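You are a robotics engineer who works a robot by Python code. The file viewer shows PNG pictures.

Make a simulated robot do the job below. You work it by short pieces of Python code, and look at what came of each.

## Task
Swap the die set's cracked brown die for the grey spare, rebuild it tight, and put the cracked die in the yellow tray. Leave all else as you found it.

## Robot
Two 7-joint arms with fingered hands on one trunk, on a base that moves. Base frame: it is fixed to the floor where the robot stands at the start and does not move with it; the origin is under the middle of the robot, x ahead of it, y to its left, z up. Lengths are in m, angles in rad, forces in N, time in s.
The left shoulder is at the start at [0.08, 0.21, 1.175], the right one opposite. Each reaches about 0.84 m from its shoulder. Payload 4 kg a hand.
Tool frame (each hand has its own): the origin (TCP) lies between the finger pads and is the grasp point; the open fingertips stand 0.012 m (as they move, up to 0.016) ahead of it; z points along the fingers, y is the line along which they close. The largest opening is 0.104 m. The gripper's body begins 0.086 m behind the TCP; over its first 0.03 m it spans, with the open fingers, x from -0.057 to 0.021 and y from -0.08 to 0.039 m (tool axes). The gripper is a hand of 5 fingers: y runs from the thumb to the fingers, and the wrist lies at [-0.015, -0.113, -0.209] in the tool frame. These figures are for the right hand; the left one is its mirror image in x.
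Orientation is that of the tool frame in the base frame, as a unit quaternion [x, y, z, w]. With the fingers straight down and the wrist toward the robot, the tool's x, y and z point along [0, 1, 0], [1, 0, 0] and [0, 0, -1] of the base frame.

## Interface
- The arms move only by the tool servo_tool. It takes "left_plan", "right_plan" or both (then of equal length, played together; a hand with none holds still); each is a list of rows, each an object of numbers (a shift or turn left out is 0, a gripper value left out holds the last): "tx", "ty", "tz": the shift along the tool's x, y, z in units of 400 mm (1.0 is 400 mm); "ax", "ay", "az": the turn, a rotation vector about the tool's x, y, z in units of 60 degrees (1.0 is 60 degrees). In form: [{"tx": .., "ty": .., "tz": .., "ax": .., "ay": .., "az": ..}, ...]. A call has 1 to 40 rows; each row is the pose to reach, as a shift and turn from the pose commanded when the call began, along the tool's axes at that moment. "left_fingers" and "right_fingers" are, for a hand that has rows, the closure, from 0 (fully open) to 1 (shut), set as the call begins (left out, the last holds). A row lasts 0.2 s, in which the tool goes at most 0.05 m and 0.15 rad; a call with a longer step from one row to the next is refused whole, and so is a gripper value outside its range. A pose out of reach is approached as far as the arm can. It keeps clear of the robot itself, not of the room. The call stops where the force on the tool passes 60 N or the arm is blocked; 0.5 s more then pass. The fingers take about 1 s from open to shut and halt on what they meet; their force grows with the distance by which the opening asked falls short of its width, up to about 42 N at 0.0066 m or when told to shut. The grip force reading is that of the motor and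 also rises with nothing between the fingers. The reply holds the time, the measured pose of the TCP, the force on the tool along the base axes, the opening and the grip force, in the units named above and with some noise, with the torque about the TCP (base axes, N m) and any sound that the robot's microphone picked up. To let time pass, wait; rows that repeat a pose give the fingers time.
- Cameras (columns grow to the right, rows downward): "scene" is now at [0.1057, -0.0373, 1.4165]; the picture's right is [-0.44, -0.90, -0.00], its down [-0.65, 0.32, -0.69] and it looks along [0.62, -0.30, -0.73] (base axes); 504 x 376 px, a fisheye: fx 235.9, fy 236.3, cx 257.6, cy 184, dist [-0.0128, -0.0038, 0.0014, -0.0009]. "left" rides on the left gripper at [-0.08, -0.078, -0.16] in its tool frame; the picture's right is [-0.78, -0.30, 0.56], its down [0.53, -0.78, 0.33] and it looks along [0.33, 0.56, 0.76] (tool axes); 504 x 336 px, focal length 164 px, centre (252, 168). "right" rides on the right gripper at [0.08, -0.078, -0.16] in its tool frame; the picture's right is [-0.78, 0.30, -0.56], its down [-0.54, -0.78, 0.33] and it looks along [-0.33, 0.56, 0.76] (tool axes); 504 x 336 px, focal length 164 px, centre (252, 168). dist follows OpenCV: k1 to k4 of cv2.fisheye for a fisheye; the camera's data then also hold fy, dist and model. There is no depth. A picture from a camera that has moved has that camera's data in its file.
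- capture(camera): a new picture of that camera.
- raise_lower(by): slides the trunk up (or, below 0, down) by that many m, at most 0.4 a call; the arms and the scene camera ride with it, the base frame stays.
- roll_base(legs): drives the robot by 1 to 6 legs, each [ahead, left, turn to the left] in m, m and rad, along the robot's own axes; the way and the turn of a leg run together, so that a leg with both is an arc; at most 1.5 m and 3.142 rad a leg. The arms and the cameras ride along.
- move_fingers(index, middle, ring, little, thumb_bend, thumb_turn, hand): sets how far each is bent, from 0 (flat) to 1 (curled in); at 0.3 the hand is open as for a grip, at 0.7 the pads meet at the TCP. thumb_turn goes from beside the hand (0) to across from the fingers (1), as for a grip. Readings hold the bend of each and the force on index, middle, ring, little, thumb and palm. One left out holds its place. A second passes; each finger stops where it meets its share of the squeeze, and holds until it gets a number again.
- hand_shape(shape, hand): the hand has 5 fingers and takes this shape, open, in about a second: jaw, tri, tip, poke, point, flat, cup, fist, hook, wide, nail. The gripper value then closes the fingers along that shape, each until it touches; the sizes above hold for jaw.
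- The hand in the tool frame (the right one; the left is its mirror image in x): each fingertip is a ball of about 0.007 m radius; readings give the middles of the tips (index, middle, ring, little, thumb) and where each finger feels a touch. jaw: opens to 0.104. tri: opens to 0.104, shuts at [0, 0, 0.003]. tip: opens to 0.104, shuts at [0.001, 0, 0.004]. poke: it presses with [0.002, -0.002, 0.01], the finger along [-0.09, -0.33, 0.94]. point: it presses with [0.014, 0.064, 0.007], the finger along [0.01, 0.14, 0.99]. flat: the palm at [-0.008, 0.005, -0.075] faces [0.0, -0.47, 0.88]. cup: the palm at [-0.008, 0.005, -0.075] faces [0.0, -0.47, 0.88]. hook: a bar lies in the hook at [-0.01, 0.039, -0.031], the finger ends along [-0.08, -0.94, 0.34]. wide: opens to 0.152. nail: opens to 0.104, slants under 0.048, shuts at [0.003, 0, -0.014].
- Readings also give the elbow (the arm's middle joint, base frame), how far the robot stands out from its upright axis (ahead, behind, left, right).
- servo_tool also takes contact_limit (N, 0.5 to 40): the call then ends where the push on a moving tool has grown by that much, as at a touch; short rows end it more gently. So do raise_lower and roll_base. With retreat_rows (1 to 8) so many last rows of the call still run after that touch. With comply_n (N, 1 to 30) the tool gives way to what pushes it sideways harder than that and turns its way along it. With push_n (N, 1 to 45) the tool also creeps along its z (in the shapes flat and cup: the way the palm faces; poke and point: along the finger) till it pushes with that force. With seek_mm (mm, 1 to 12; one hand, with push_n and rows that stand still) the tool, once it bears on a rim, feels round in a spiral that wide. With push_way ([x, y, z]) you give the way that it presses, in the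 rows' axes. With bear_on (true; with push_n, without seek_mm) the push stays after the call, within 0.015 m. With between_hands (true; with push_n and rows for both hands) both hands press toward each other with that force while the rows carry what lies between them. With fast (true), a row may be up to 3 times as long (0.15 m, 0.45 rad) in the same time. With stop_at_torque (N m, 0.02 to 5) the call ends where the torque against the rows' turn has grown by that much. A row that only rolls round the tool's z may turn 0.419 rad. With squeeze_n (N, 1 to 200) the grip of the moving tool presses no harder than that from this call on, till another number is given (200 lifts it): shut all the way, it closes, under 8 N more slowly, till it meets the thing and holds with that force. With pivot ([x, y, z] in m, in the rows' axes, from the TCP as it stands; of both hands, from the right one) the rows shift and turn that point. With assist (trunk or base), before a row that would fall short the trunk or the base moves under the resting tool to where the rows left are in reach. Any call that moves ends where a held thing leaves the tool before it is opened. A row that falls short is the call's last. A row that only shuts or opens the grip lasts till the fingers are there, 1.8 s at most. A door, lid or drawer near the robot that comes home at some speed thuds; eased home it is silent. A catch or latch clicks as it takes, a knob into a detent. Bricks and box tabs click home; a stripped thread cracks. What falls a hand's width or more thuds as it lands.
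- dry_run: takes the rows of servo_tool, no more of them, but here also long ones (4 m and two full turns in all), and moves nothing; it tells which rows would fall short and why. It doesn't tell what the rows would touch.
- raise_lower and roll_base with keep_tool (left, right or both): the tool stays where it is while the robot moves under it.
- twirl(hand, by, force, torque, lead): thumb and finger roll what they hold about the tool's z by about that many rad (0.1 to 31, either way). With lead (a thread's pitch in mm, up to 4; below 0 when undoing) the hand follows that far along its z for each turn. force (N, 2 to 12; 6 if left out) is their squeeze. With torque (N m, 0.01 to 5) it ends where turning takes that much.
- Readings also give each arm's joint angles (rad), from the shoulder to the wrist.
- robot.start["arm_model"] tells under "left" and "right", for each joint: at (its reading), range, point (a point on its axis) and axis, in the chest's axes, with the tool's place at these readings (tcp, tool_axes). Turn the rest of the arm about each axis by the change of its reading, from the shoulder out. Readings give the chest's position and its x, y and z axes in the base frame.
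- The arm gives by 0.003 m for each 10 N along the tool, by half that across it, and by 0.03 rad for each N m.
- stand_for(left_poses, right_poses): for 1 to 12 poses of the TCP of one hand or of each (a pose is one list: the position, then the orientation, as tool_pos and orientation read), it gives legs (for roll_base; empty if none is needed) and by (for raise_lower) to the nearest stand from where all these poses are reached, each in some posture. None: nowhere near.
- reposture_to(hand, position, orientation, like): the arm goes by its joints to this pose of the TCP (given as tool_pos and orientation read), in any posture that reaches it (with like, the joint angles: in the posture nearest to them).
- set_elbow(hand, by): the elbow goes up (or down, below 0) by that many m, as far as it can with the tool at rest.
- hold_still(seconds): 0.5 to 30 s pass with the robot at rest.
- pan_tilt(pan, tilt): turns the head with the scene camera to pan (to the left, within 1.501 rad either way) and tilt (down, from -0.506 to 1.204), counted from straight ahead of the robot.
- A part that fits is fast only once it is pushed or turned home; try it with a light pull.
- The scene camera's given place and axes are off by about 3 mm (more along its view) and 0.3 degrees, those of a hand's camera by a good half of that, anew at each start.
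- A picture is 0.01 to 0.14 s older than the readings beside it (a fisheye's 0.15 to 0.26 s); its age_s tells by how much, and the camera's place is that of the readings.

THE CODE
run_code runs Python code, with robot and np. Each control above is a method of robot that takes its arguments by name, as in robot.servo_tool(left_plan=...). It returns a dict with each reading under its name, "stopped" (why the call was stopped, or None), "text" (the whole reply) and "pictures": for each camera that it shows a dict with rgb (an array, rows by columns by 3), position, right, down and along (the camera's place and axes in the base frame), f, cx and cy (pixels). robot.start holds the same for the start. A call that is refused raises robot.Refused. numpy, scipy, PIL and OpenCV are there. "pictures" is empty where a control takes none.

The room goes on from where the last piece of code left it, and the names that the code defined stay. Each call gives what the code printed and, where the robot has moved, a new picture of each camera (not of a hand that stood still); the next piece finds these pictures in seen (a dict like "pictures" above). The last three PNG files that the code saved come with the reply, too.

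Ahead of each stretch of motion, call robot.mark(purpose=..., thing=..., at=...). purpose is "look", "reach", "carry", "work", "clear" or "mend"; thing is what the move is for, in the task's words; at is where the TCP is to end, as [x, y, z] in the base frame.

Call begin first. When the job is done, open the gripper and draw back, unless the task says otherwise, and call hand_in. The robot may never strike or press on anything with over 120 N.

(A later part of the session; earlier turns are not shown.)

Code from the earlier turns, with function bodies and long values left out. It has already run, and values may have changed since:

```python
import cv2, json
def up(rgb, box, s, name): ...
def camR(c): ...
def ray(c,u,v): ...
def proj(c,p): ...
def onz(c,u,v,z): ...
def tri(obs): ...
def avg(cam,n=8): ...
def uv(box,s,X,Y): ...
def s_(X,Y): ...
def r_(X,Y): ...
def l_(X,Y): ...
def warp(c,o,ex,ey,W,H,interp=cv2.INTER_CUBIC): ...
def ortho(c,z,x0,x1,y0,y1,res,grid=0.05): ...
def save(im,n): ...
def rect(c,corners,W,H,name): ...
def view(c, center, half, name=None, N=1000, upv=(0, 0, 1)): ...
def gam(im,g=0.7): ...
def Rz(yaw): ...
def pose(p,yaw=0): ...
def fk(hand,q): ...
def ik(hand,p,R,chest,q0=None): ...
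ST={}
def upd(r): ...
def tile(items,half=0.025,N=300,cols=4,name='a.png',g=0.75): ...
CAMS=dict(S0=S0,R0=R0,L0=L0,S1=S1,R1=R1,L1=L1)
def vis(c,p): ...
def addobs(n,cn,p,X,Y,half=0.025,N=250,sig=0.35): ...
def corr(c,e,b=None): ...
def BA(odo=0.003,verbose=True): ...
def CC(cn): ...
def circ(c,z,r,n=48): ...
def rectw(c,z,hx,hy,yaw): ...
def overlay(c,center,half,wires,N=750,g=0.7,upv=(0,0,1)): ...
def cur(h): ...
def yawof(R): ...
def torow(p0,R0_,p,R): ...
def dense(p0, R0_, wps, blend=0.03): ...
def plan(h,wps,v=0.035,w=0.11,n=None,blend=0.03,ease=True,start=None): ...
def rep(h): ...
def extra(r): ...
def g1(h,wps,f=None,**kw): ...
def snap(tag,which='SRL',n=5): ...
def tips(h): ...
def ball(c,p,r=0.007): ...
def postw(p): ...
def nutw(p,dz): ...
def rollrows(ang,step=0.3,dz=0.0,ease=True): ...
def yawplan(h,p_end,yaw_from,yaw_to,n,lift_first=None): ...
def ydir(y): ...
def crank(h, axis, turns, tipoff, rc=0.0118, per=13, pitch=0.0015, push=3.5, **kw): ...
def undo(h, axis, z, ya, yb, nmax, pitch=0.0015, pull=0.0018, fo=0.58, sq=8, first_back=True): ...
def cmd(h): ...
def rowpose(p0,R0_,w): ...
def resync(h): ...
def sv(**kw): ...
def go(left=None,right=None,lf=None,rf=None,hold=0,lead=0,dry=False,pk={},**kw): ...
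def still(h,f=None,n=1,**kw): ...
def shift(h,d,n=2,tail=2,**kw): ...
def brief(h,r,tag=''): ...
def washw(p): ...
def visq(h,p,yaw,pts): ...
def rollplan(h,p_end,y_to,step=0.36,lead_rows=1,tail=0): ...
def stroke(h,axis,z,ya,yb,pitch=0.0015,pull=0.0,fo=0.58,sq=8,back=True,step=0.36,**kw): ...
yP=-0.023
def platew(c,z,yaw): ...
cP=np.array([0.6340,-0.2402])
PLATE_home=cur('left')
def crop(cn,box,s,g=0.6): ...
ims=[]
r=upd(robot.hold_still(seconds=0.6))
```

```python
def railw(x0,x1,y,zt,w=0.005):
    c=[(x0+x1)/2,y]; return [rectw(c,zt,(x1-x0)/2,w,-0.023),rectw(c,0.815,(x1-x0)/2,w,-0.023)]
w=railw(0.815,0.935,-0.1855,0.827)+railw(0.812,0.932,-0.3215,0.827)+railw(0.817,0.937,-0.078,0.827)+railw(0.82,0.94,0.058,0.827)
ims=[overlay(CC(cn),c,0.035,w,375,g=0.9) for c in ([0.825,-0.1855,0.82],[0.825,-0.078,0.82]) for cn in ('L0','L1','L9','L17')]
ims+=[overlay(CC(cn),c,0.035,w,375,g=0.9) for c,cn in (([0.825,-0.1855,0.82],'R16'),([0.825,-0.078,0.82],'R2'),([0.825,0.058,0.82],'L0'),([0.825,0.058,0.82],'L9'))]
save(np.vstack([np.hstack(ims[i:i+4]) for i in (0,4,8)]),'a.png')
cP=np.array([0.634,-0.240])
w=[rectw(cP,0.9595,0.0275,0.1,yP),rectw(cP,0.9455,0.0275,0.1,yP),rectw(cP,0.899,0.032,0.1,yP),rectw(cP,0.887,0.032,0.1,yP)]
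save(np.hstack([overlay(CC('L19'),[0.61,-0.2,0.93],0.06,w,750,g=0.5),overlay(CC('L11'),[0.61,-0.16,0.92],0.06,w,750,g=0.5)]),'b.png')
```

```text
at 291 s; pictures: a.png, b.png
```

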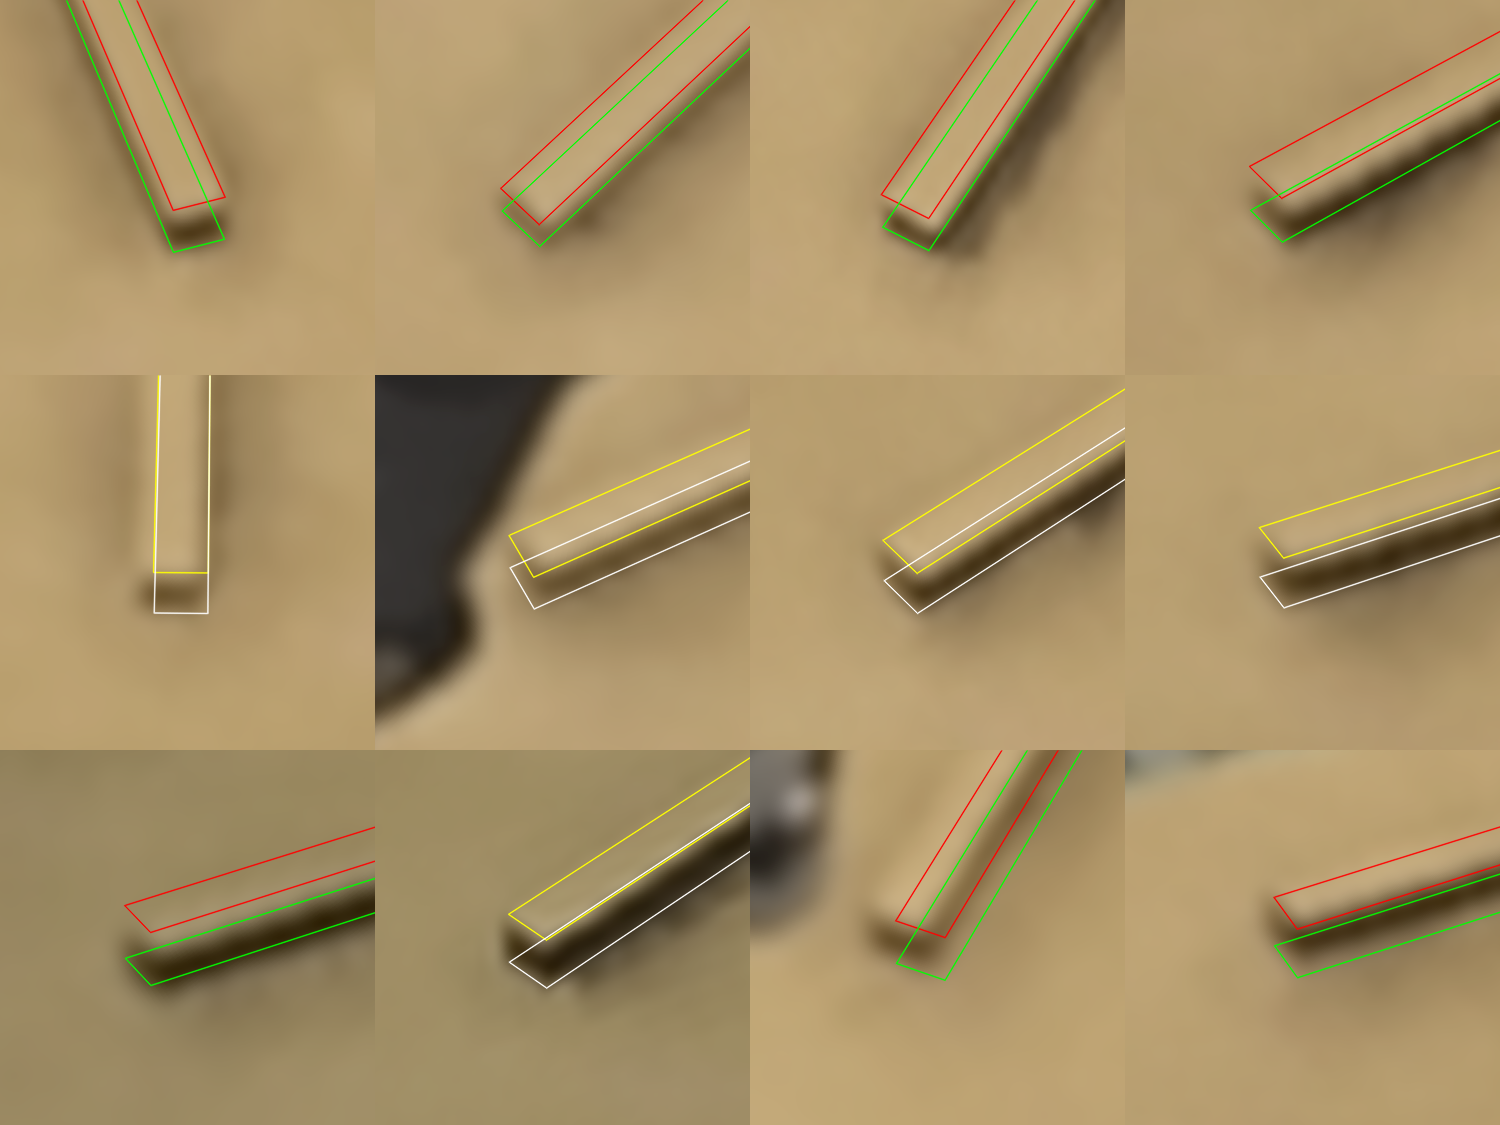

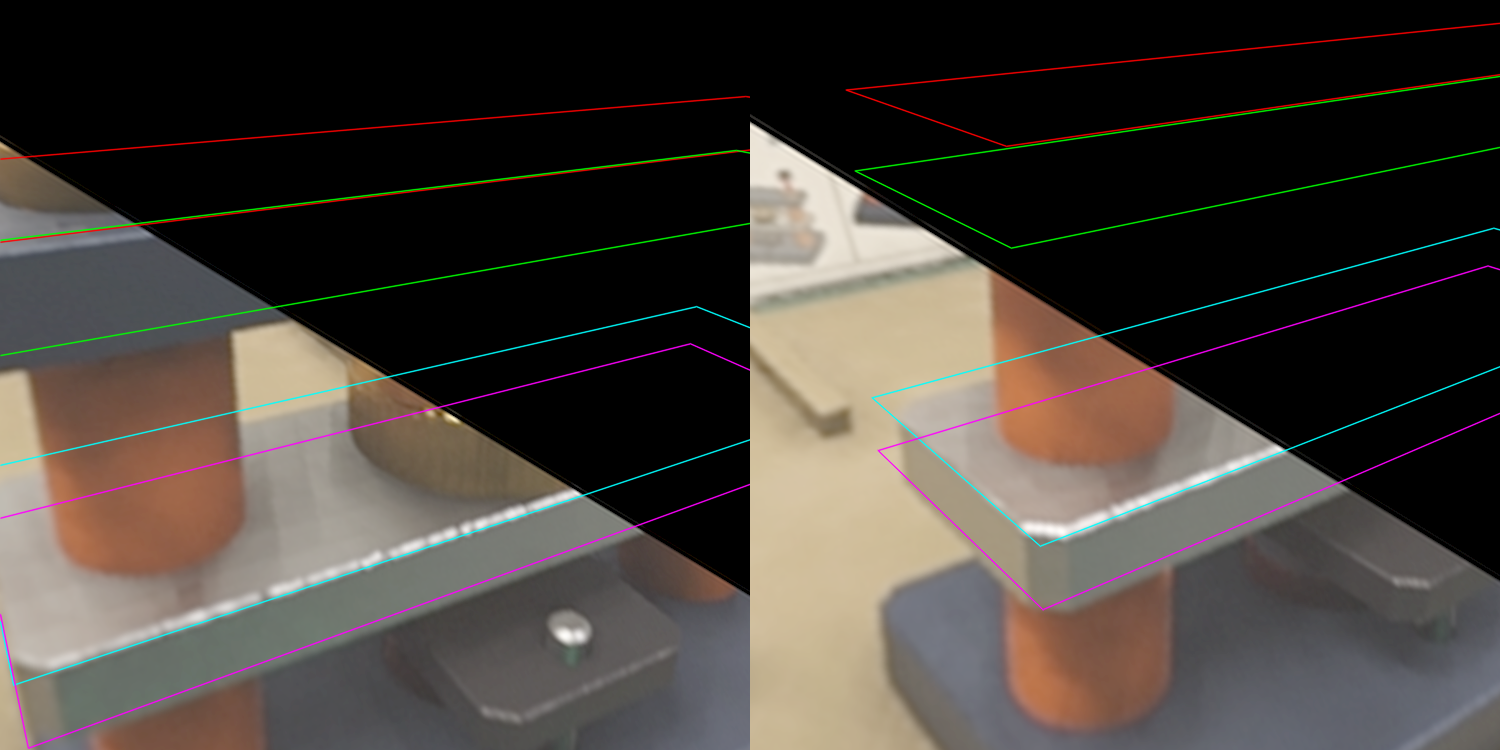

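```python
robot.mark(purpose='mend',thing='top plate: grip it deeper',at=[0.635,-0.241,0.949])
p,_=cmd('left')
r=g1('left',[(np.r_[p[:2],0.9595],yP)],pk=dict(v=0.004),hold=2,contact_limit=18)
```

```text
left t 293.2 p [ 0.636  -0.2398  0.9612] cmd [ 0.6351 -0.2408  0.9601] yaw -0.020 tilt [0.    0.003] F [1.99, 0.48, -4.87] M [0.06, -0.11, 0.06] w 0.0368 ff [13.7, 15.7, 0.0, 0.1, 27.3, 0.0] touch [[-0.0086, 0.0271, 0.0036], [0.0064, 0.0273, 0.0098], None, None, [0.0001, -0.0295, 0.0032]] el [ 0.29 -0.12  1.  ]
at 293 s; pictures: scene, left
```

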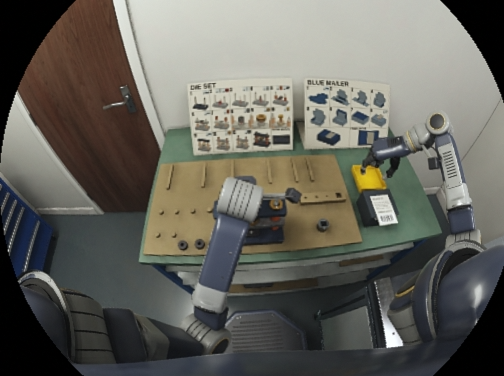

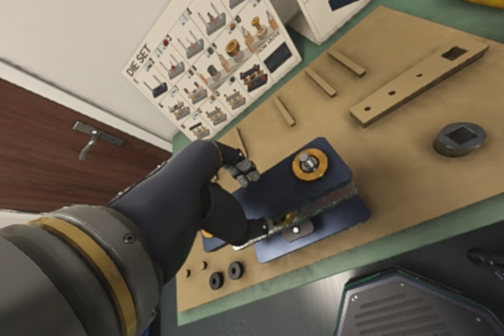

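```python
r=shift('left',[0,0,-0.0013],n=1,tail=0)
r=g1('left',[([0.6352,-0.2408,0.9488],yP)],f=0.33,lead=1,pk=dict(v=0.006))
r=still('left',f=1.0,n=4,squeeze_n=28); print(ST['left_fingertips'])
snap('25','RL',3); PLATE_home=cur('left')
robot.mark(purpose='carry',thing='top plate with its washers',at=[0.875,-0.01,0.83])
r=shift('left',[0,0,0.014],n=6,tail=3,contact_limit=24); print(ST['left_fingertips'])
snap('26','RL',3)
save(np.hstack([crop('L'+t,(190,125,365,270),4) for t in('25','26')]),'a.png')
save(np.hstack([overlay(CC('R'+t),[0.634,-0.27,0.965],0.065,platew([0.634,-0.2405],0.9595,yP),600,g=0.55) for t in ('25','26')]),'b.png')
```

```text
shift t 293.6 p [ 0.636  -0.2398  0.961 ] cmd [ 0.6352 -0.2406  0.9592] yaw -0.020 tilt [0.001 0.001] F [2.9, 0.2, -0.1] M [0.01, -0.12, 0.06] w 0.0372 ff [13.9, 15.9, 0.0, 0.1, 27.3, 0.1] touch [[-0.009, 0.0274, 0.004], [0.0066, 0.0273, 0.0093], None, None, [0.0003, -0.0295, 0.0029]] el [ 0.29 -0.12  1.  ] 
left t 297.2 p [ 0.6349 -0.2408  0.9462] cmd [ 0.6351 -0.2408  0.9476] yaw -0.020 tilt [0.    0.003] F [0.2, 0.8, 0.7] M [0.0, -0.01, 0.0] w 0.0726 ff [0.0, 0.1, 0.0, 0.1, 0.1, 0.1] touch None el [ 0.29 -0.11  1.  ] 
left t 299.9 p [ 0.6344 -0.241   0.9455] cmd [ 0.6348 -0.2409  0.9469] yaw -0.020 tilt [-0.007  0.001] F [0.37, -0.32, 0.11] M [-0.06, 0.17, 0.0] w 0.0438 ff [13.6, 14.3, 0.1, 0.0, 28.0, 0.1] touch [[-0.009, 0.0273, 0.0032], [0.0095, 0.0267, 0.0031], None, None, [-0.0002, -0.0291, 0.0029]] el [ 0.29 -0.11  1.  ] 
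[[-0.0088, 0.0311, 0.0036], [0.0087, 0.0311, 0.0041], [0.0253, -0.0055, -0.0656], [0.0355, -0.0057, -0.0699], [0.0001, -0.0336, 0.0033]]
shift t 301.9 p [ 0.6342 -0.239   0.9602] cmd [ 0.6347 -0.2406  0.9613] yaw -0.018 tilt [-0.001  0.004] F [2.62, -3.01, -14.7] M [0.0, 0.01, -0.01] w 0.0427 ff [13.7, 14.5, 0.0, 0.0, 25.5, 0.0] touch [[-0.0094, 0.0282, 0.0046], [0.009, 0.0286, 0.0031], None, None, [-0.0001, -0.028, 0.0038]] el [ 0.29 -0.12  1.  ] 
[[-0.0085, 0.0313, 0.0038], [0.0088, 0.0312, 0.0044], [0.0254, -0.0041, -0.0662], [0.0355, -0.0057, -0.0699], [0.0001, -0.0336, 0.0033]]
at 302 s; pictures: scene, left, a.png, b.png
```

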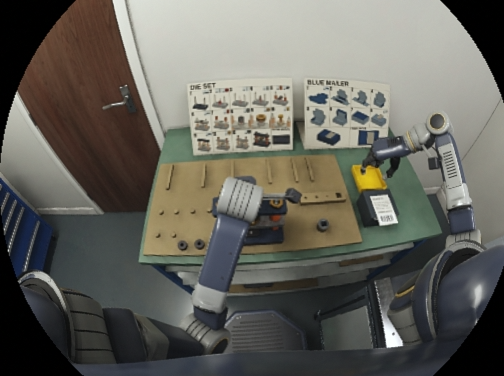

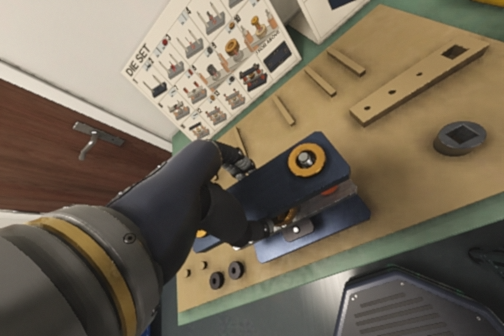

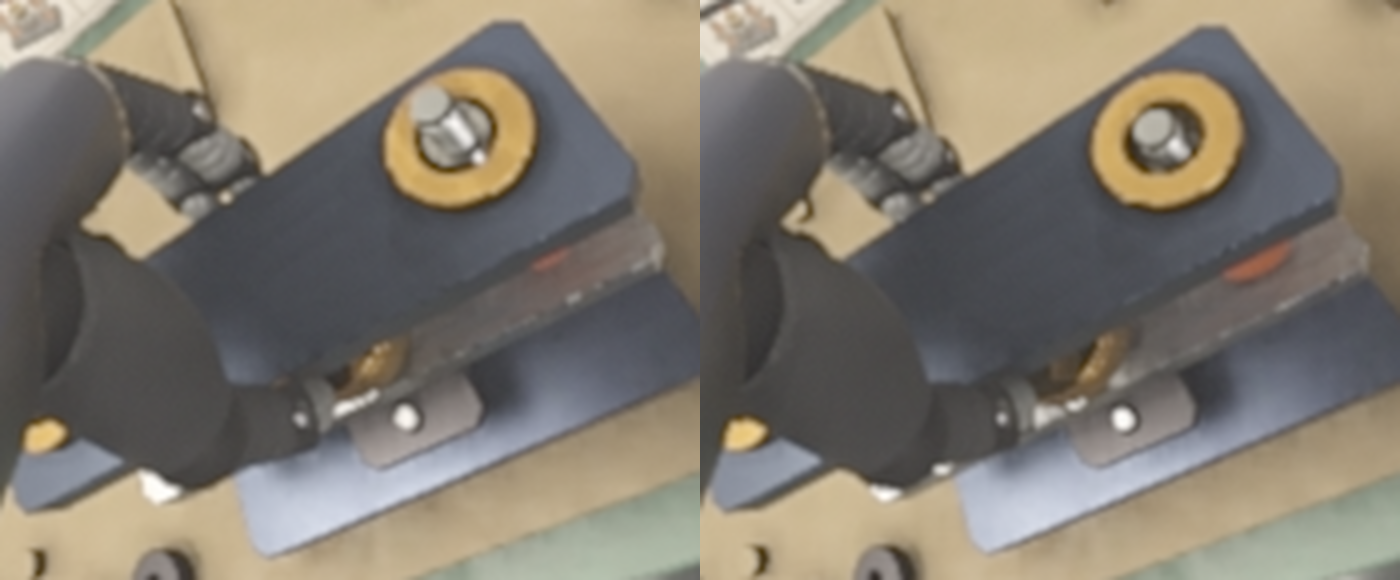

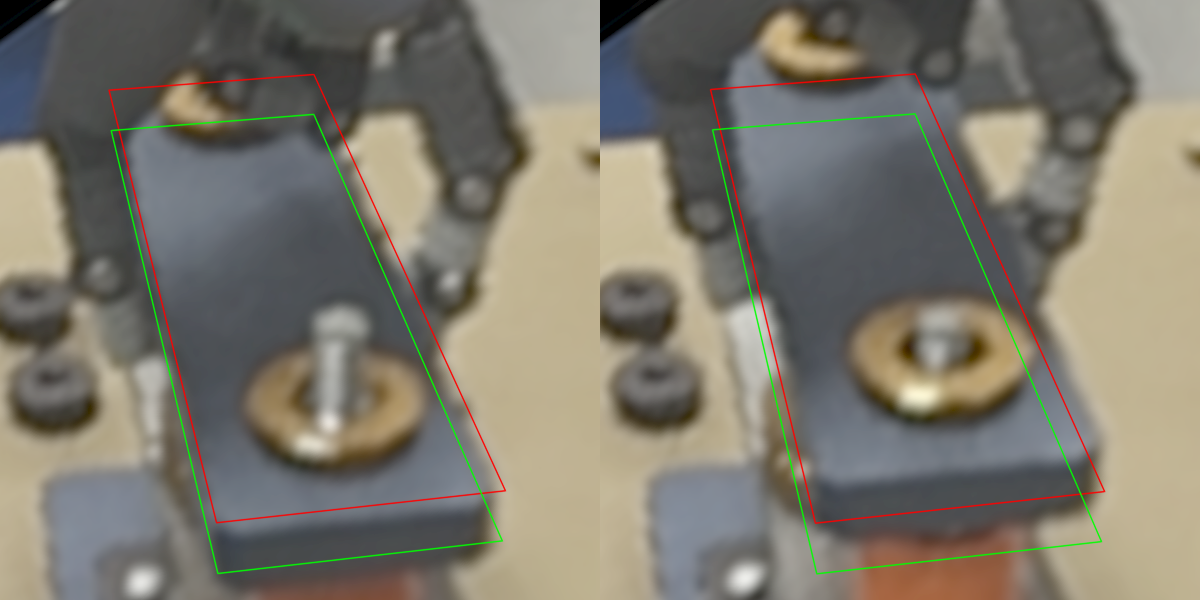

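```python
p,R=cmd('left')
r=g1('left',[(p+[0.0003,-0.0005,0.012],R),(p+[0.0003,-0.0005,0.04],R)],pk=dict(v=0.005),hold=2,contact_limit=10)
snap('27','RL',3)
save(np.hstack([crop('L'+t,(190,125,365,270),4) for t in('26','27')]),'a.png')
save(overlay(CC('R27'),[0.634,-0.27,0.975],0.08,platew([0.634,-0.2405],0.9595,yP),700,g=0.55),'b.png')
spotP=np.array([0.862,-0.008]); p,R=cmd('left')
WP=[(p+[0,0,0.02],R),([0.80,-0.06,1.02],R),(np.r_[spotP,0.95],R),(np.r_[spotP,0.84],R)]
go(left=WP,dry=True,pk=dict(v=0.022,blend=0.04))
```

```text
left t 305.3 p [ 0.6342 -0.2392  1.0008] cmd [ 0.6349 -0.2408  1.0019] yaw -0.017 tilt [0. 0.] F [-0.24, 0.01, -13.93] M [0.01, -0.01, -0.01] w 0.0423 ff [13.1, 13.8, 0.0, 0.0, 26.9, 0.1] touch [[-0.0089, 0.0276, 0.0043], [0.0096, 0.0275, 0.0044], None, None, [0.0005, -0.0293, 0.0028]] el [ 0.31 -0.14  1.01] 
27 every row is in reach
left fingertips at the last pose, as now bent (base frame): [[0.893, -0.018, 0.834], [0.893, 0.0, 0.834], [0.858, 0.017, 0.904], [0.857, 0.028, 0.908], [0.829, -0.008, 0.835]]
at 305 s; pictures: scene, left, a.png, b.png
```

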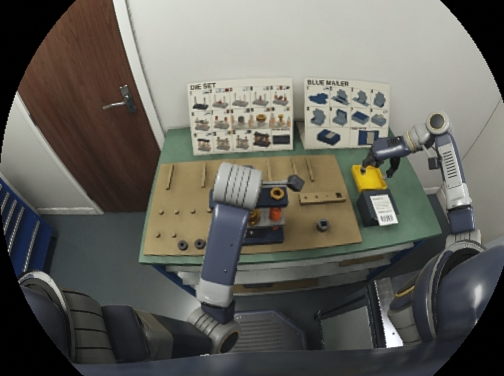

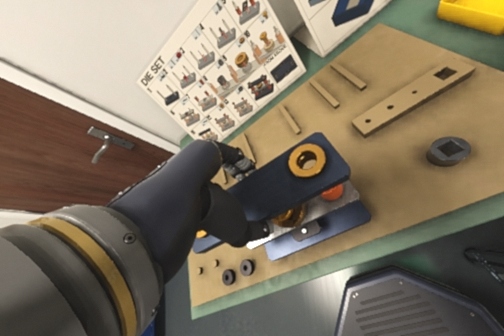

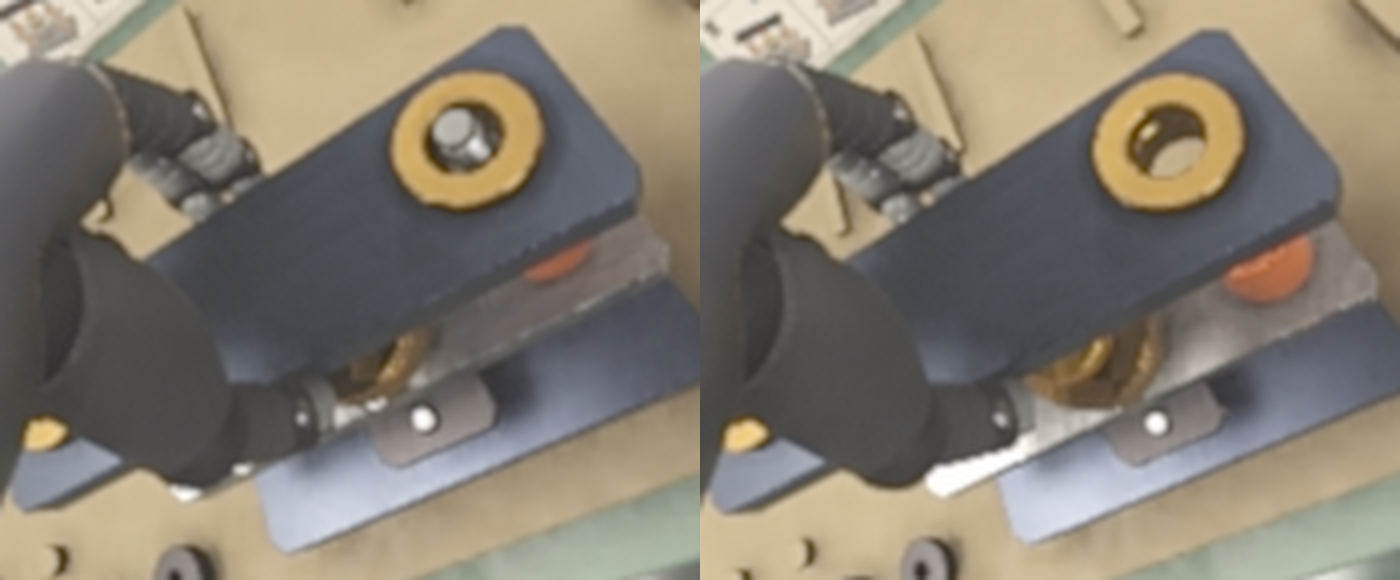

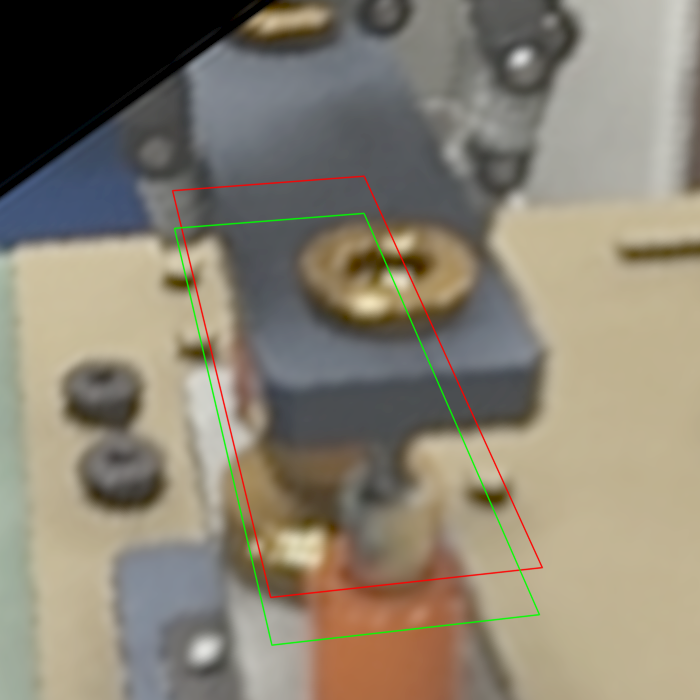

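```python
r=go(left=WP,pk=dict(v=0.022,blend=0.04))
snap('28','L',3)
w=railw(0.817,0.937,-0.077,0.8235)+railw(0.82,0.94,0.062,0.8235)
save(overlay(CC('L28'),[0.862,-0.05,0.84],0.1,w,800,g=0.7),'a.png')
r=g1('left',[(np.r_[spotP,0.818],None)],pk=dict(v=0.003,ease=False),contact_limit=9)
r=still('left',n=3)
```

```text
left t 311.9 p [ 0.8632 -0.0099  0.8384] cmd [ 0.8622 -0.0083  0.8404] yaw -0.017 tilt [0. 0.] F [0.8, 0.2, -13.8] M [0.03, -0.02, 0.03] w 0.0417 ff [13.0, 13.6, 0.0, 0.0, 26.7, 0.0] touch [[-0.0089, 0.0273, 0.0043], [0.0088, 0.027, 0.0045], None, None, [-0.0002, -0.0288, 0.0032]] el [ 0.46 -0.09  1.05] 
left t 313.7 p [ 0.8614 -0.007   0.8292] cmd [ 0.8619 -0.0079  0.8299] yaw -0.017 tilt [0. 0.] F [1.0, -0.3, -10.6] M [-0.02, -0.04, 0.0] w 0.0417 ff [14.1, 13.9, 0.0, 0.0, 27.1, 0.0] touch [[-0.0091, 0.027, 0.0042], [0.0089, 0.0273, 0.0043], None, None, [0.0003, -0.0293, 0.003]] el [ 0.46 -0.08  1.05] ["stopped in row 7 (left hand): the force on the tool changed by as much as was asked; the commanded pose now lies on the row's line, as far along as the tool got"]
left t 314.4 p [ 0.8614 -0.007   0.8292] cmd [ 0.8618 -0.0077  0.8303] yaw -0.017 tilt [0. 0.] F [0.96, 0.1, -9.89] M [-0.03, -0.03, -0.03] w 0.0417 ff [14.0, 13.6, 0.0, 0.0, 27.1, 0.0] touch [[-0.0088, 0.0268, 0.0046], [0.0086, 0.0273, 0.0041], None, None, [-0.0001, -0.0291, 0.0024]] el [ 0.46 -0.08  1.05]
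at 314 s; pictures: scene, left, a.png
```

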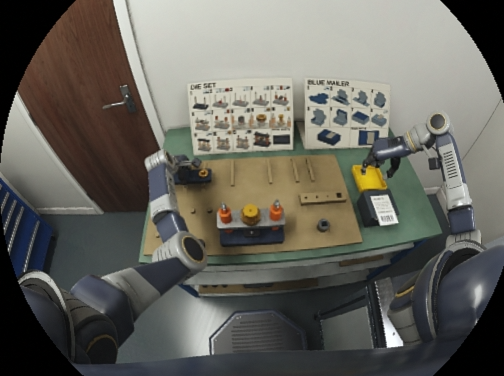

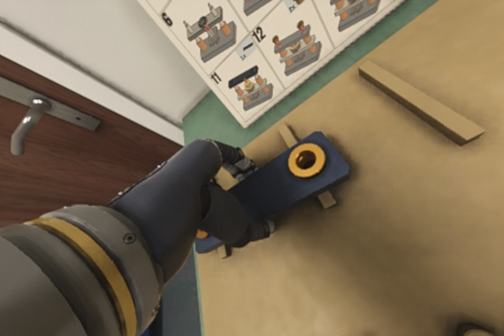

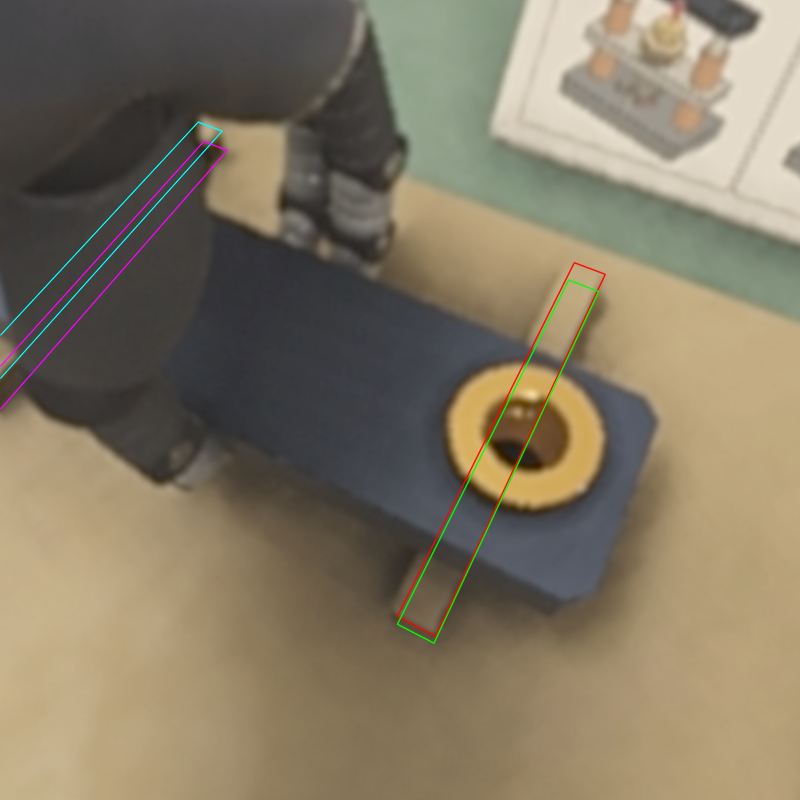

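```python
r=shift('left',[0,0,-0.003],n=2,tail=2)
PLATE_park=cur('left'); PLATE_park_cmd=cmd('left')
robot.mark(purpose='clear',thing='top plate',at=[0.85,-0.01,0.92])
r=still('left',f=0.3,n=1)
snap('29','SRL',4)
save(np.hstack([crop('L'+t,(190,125,365,270),4) for t in('27','29')]),'a.png')
pC=np.array([0.634,-0.2403,0])
w=[circ(pC,0.899,0.028),circ(pC,0.921,0.028),circ(pC,0.94,0.017),circ(pC,0.93,0.017)]
save(np.hstack([overlay(CC(k+'29'),[0.634,-0.24,0.92],0.05,w,750,g=0.7) for k in 'SR']),'b.png')
```

```text
shift t 315.3 p [ 0.8612 -0.0075  0.8289] cmd [ 0.8616 -0.0077  0.828 ] yaw -0.017 tilt [0.001 0.001] F [1.01, 2.02, -5.87] M [-0.05, 0.01, 0.02] w 0.0417 ff [14.3, 14.3, 0.0, 0.1, 27.4, 0.1] touch [[-0.0091, 0.0269, 0.0034], [0.0091, 0.0265, 0.0043], None, None, [-0.0002, -0.0296, 0.0029]] el [ 0.46 -0.08  1.05] 
left t 318.6 p [ 0.8602 -0.0088  0.8276] cmd [ 0.861  -0.0082  0.8278] yaw -0.020 tilt [0. 0.] F [0.02, 0.2, -1.92] M [-0.02, 0.0, 0.03] w 0.0746 ff [0.0, 0.1, 0.0, 0.0, 0.0, 0.0] touch None el [ 0.46 -0.08  1.06]
at 319 s; pictures: scene, left, a.png, b.png
```

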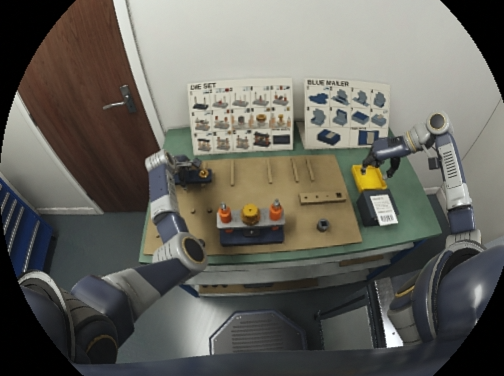

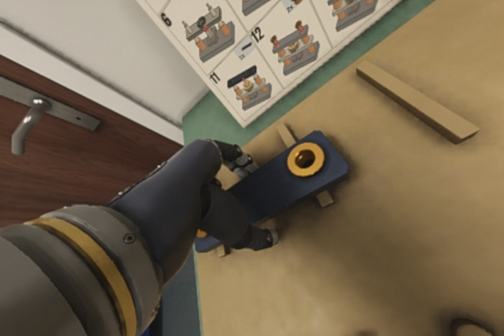

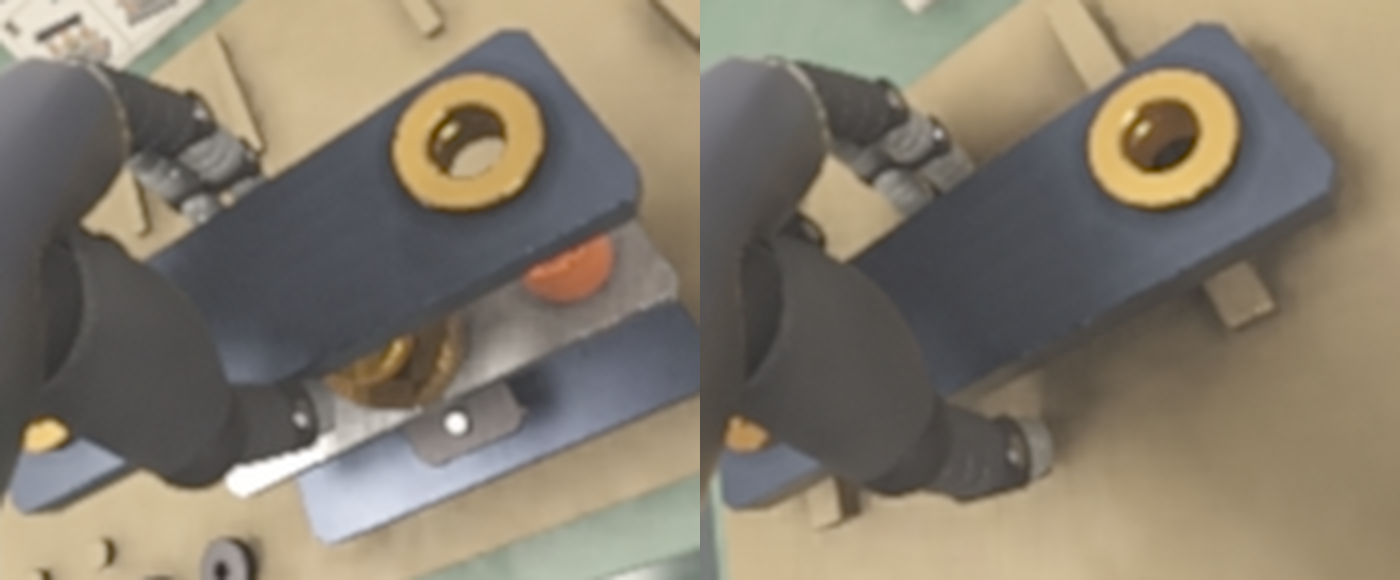

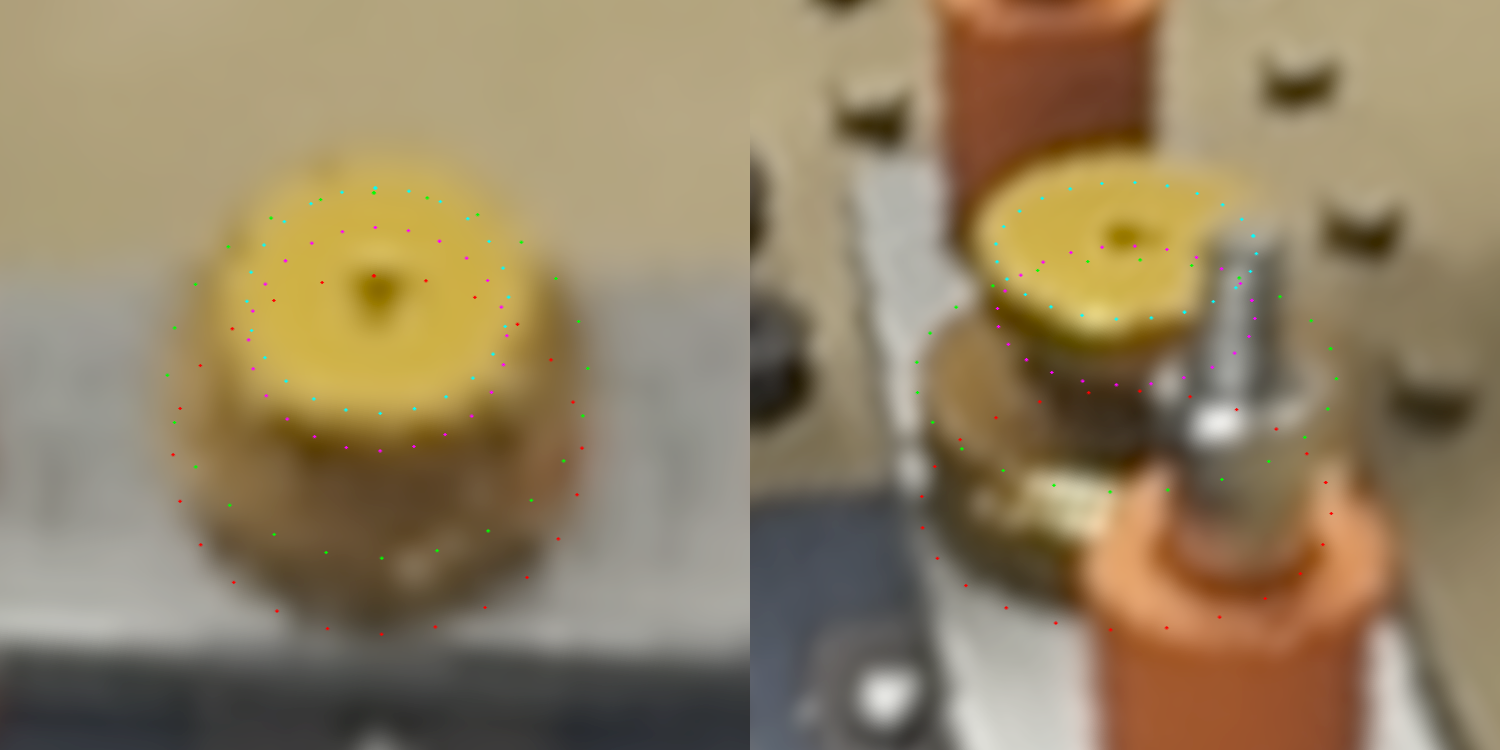

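```python
cC=np.array([0.6350,-0.2405])
robot.mark(purpose='reach',thing='punch',at=[0.635,-0.2405,0.94])
p,_=cmd('left')
r=g1('left',[(p+[0,0,0.09],None),([0.76,-0.10,1.02],yP),(np.r_[cC,1.03],yP),(np.r_[cC,0.972],yP)],pk=dict(blend=[0.04,0.05,0.025]),f=0.36)
snap('30','SRL',4); T=tips('left')
w=[circ(pC,0.899,0.028),circ(pC,0.921,0.028),circ(pC,0.941,0.0205),circ(pC,0.935,0.0205)]
save(np.hstack([overlay(CC(k+'30'),[0.634,-0.24,0.935],0.05,w,750,g=0.7) for k in 'LR']),'a.png')
save(overlay(CC('R30'),[0.634,-0.24,1.0],0.12,w,900,g=0.5),'b.png')
```

```text
left t 322.5 p [ 0.634  -0.2394  0.9696] cmd [ 0.6346 -0.2401  0.9711] yaw -0.023 tilt [-0.001 -0.001] F [0.5, -0.4, 0.1] M [0.01, -0.01, 0.02] w 0.0638 ff [0.0, 0.0, 0.0, 0.0, 0.0, 0.1] touch None el [ 0.3  -0.12  1.  ]
at 322 s; pictures: scene, left, a.png, b.png
```

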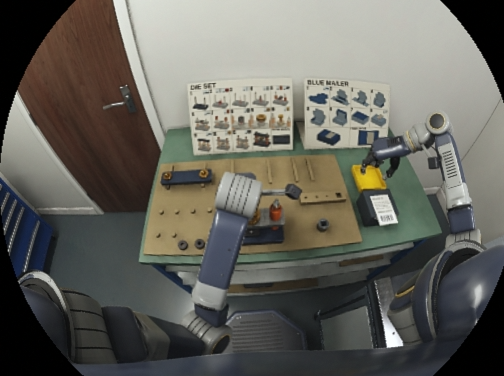

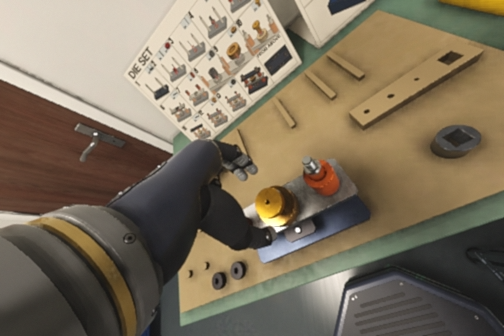

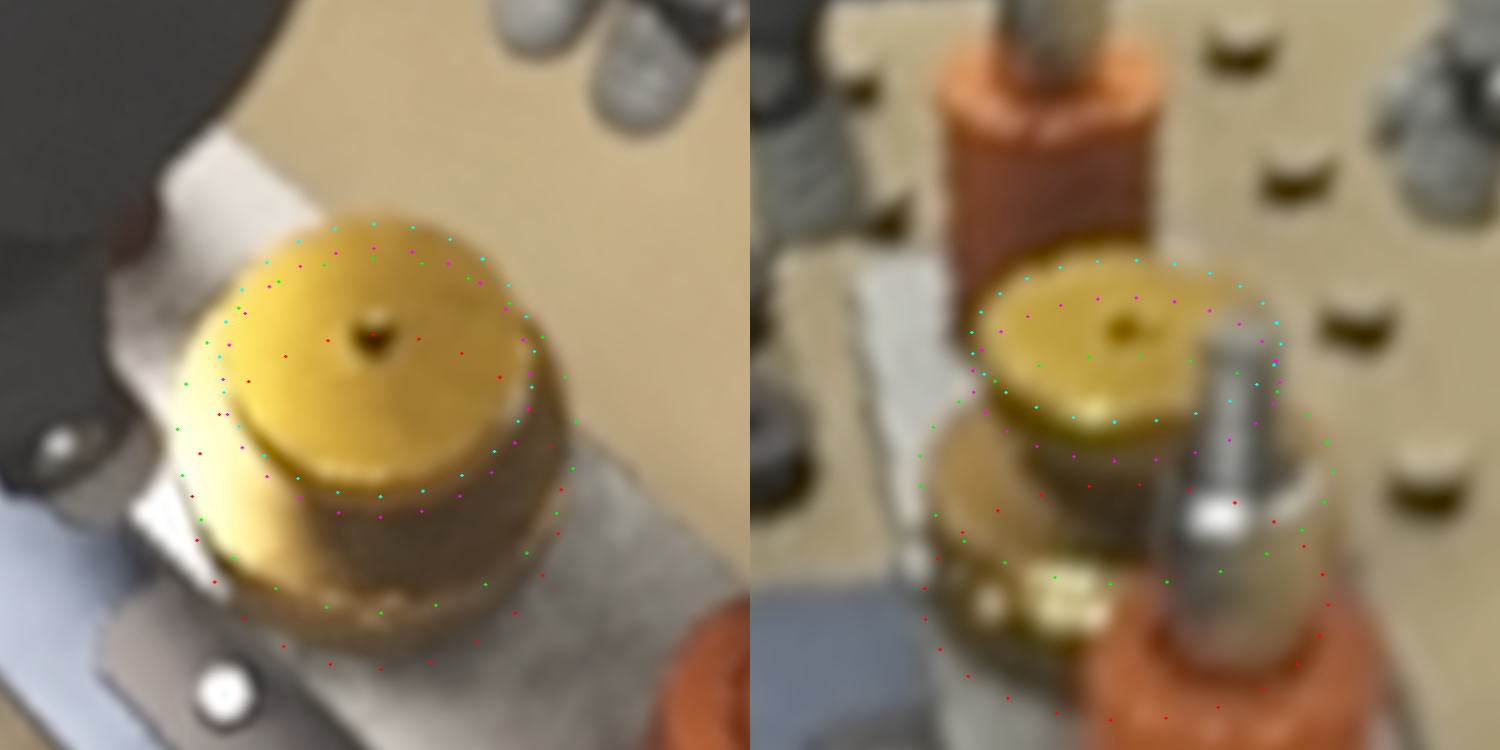

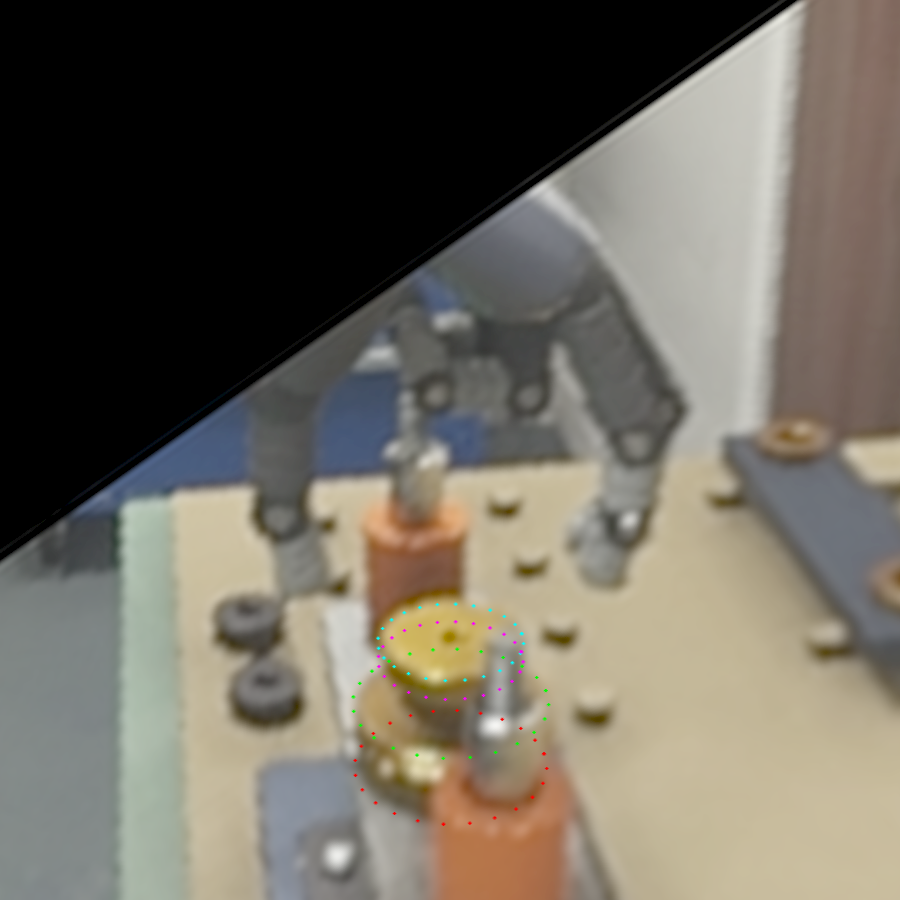

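```python
cC=np.array([0.6350,-0.2400])
r=g1('left',[(np.r_[cC,0.942],yP)],f=0.45,contact_limit=5)
r=still('left',f=1.0,n=3,squeeze_n=9); print(ST['left_fingertips'])
PUNCH_home=cur('left'); snap('31','RL',3)
robot.mark(purpose='carry',thing='punch',at=[0.675,0.055,0.86])
r=shift('left',[0,0,0.018],n=6,tail=2,contact_limit=6); print(ST['left_fingertips'])
snap('32','RL',3)
save(np.vstack([np.hstack([overlay(CC(k+t),[0.634,-0.24,0.94],0.05,[],550,g=0.6) for k in 'LR']) for t in ('31','32')]),'a.png')
```

```text
left t 324.0 p [ 0.6363 -0.2387  0.9373] cmd [ 0.6354 -0.2396  0.9405] yaw -0.025 tilt [-0.001  0.001] F [-0.8, 0.1, -0.7] M [0.05, 0.02, -0.01] w 0.0559 ff [0.1, 0.0, 0.1, 0.1, 0.0, 0.0] touch None el [ 0.29 -0.1   0.99] 
left t 326.1 p [ 0.6363 -0.2386  0.9372] cmd [ 0.6357 -0.2393  0.9394] yaw -0.025 tilt [-0.001  0.001] F [0.25, 0.0, 0.17] M [0.01, -0.05, 0.03] w 0.033 ff [4.1, 4.6, 0.1, 0.0, 8.5, 0.0] touch [[-0.008, 0.0187, 0.0034], [0.0065, 0.0162, 0.0036], None, None, [-0.0003, -0.0209, 0.0033]] el [ 0.29 -0.1   0.99] 
[[-0.0091, 0.0232, 0.0047], [0.0077, 0.0204, 0.0037], [0.0247, -0.0071, -0.063], [0.0362, -0.008, -0.0679], [0.0003, -0.0256, 0.0032]]
shift t 327.9 p [ 0.6356 -0.2393  0.9588] cmd [ 0.6357 -0.2393  0.9579] yaw -0.025 tilt [0. 0.] F [0.12, -0.02, -1.76] M [-0.05, 0.0, -0.01] w 0.0336 ff [4.1, 3.7, 0.0, 0.1, 7.9, 0.1] touch [[-0.0084, 0.0183, 0.0037], [0.0071, 0.0164, 0.0033], None, None, [0.0, -0.0211, 0.0032]] el [ 0.3  -0.12  1.  ] 
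[[-0.0091, 0.0232, 0.0047], [0.0084, 0.0206, 0.004], [0.0262, -0.0048, -0.0661], [0.0369, -0.0053, -0.0707], [0.0003, -0.0256, 0.0032]]
at 328 s; pictures: scene, left, a.png
```

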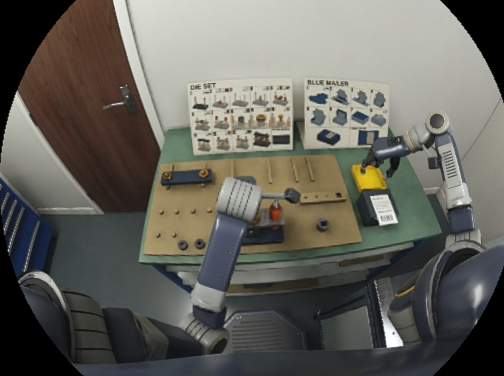

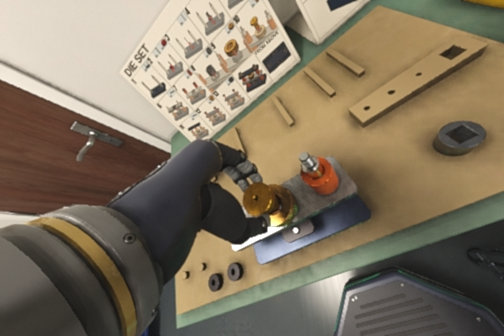

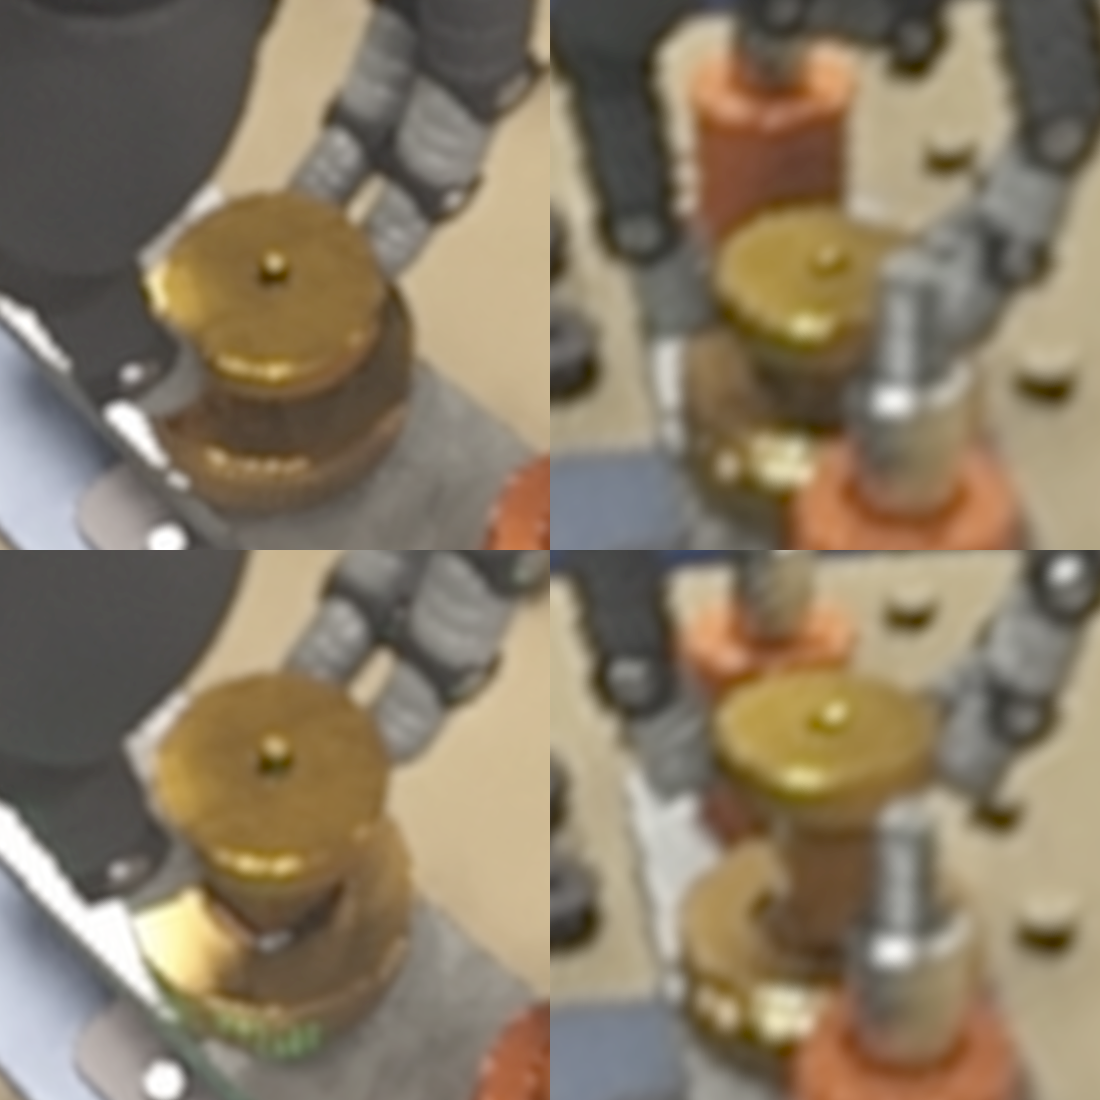

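```python
p,R=cmd('left')
r=g1('left',[(np.r_[p[:2],0.975],R)],pk=dict(v=0.006),contact_limit=5)
r=g1('left',[(np.r_[p[:2],1.0],R)],pk=dict(v=0.015))
snap('33','SRL',4)
p,R=cur('left'); dz=p[2]-PUNCH_home[0][2]; print(dz)
w=[circ(pC,0.943+dz,0.02),circ(pC,0.933+dz,0.02),rectw(pC,0.903+dz,0.009,0.009,yP),rectw(pC,0.893+dz,0.009,0.009,yP),circ(pC,0.921,0.028)]
save(np.hstack([overlay(CC(k+'33'),[0.634,-0.24,0.96],0.06,w,750,g=0.6) for k in 'LR']),'a.png')
save(ortho(CC('L33'),0.915,0.595,0.675,-0.28,-0.2,0.0001,grid=0.01),'b.png')
```

```text
left t 329.3 p [ 0.635  -0.2398  0.9738] cmd [ 0.6355 -0.2394  0.9746] yaw -0.025 tilt [-0.001  0.001] F [0.4, -0.4, -1.0] M [-0.02, -0.02, -0.07] w 0.0336 ff [4.1, 3.7, 0.1, 0.1, 7.9, 0.0] touch [[-0.0074, 0.0176, 0.0037], [0.008, 0.0173, 0.004], None, None, [-0.0002, -0.0213, 0.0027]] el [ 0.3  -0.13  1.  ] 
left t 330.3 p [ 0.6361 -0.239   1.0013] cmd [ 0.6357 -0.2392  1.0005] yaw -0.025 tilt [0. 0.] F [1.2, -0.5, -1.8] M [-0.05, 0.01, 0.01] w 0.0336 ff [4.1, 3.7, 0.0, 0.0, 8.0, 0.0] touch [[-0.0078, 0.0176, 0.004], [0.0072, 0.0174, 0.0038], None, None, [0.0006, -0.0209, 0.0031]] el [ 0.31 -0.14  1.01] 
0.06410000000000005
at 330 s; pictures: scene, left, a.png, b.png
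```

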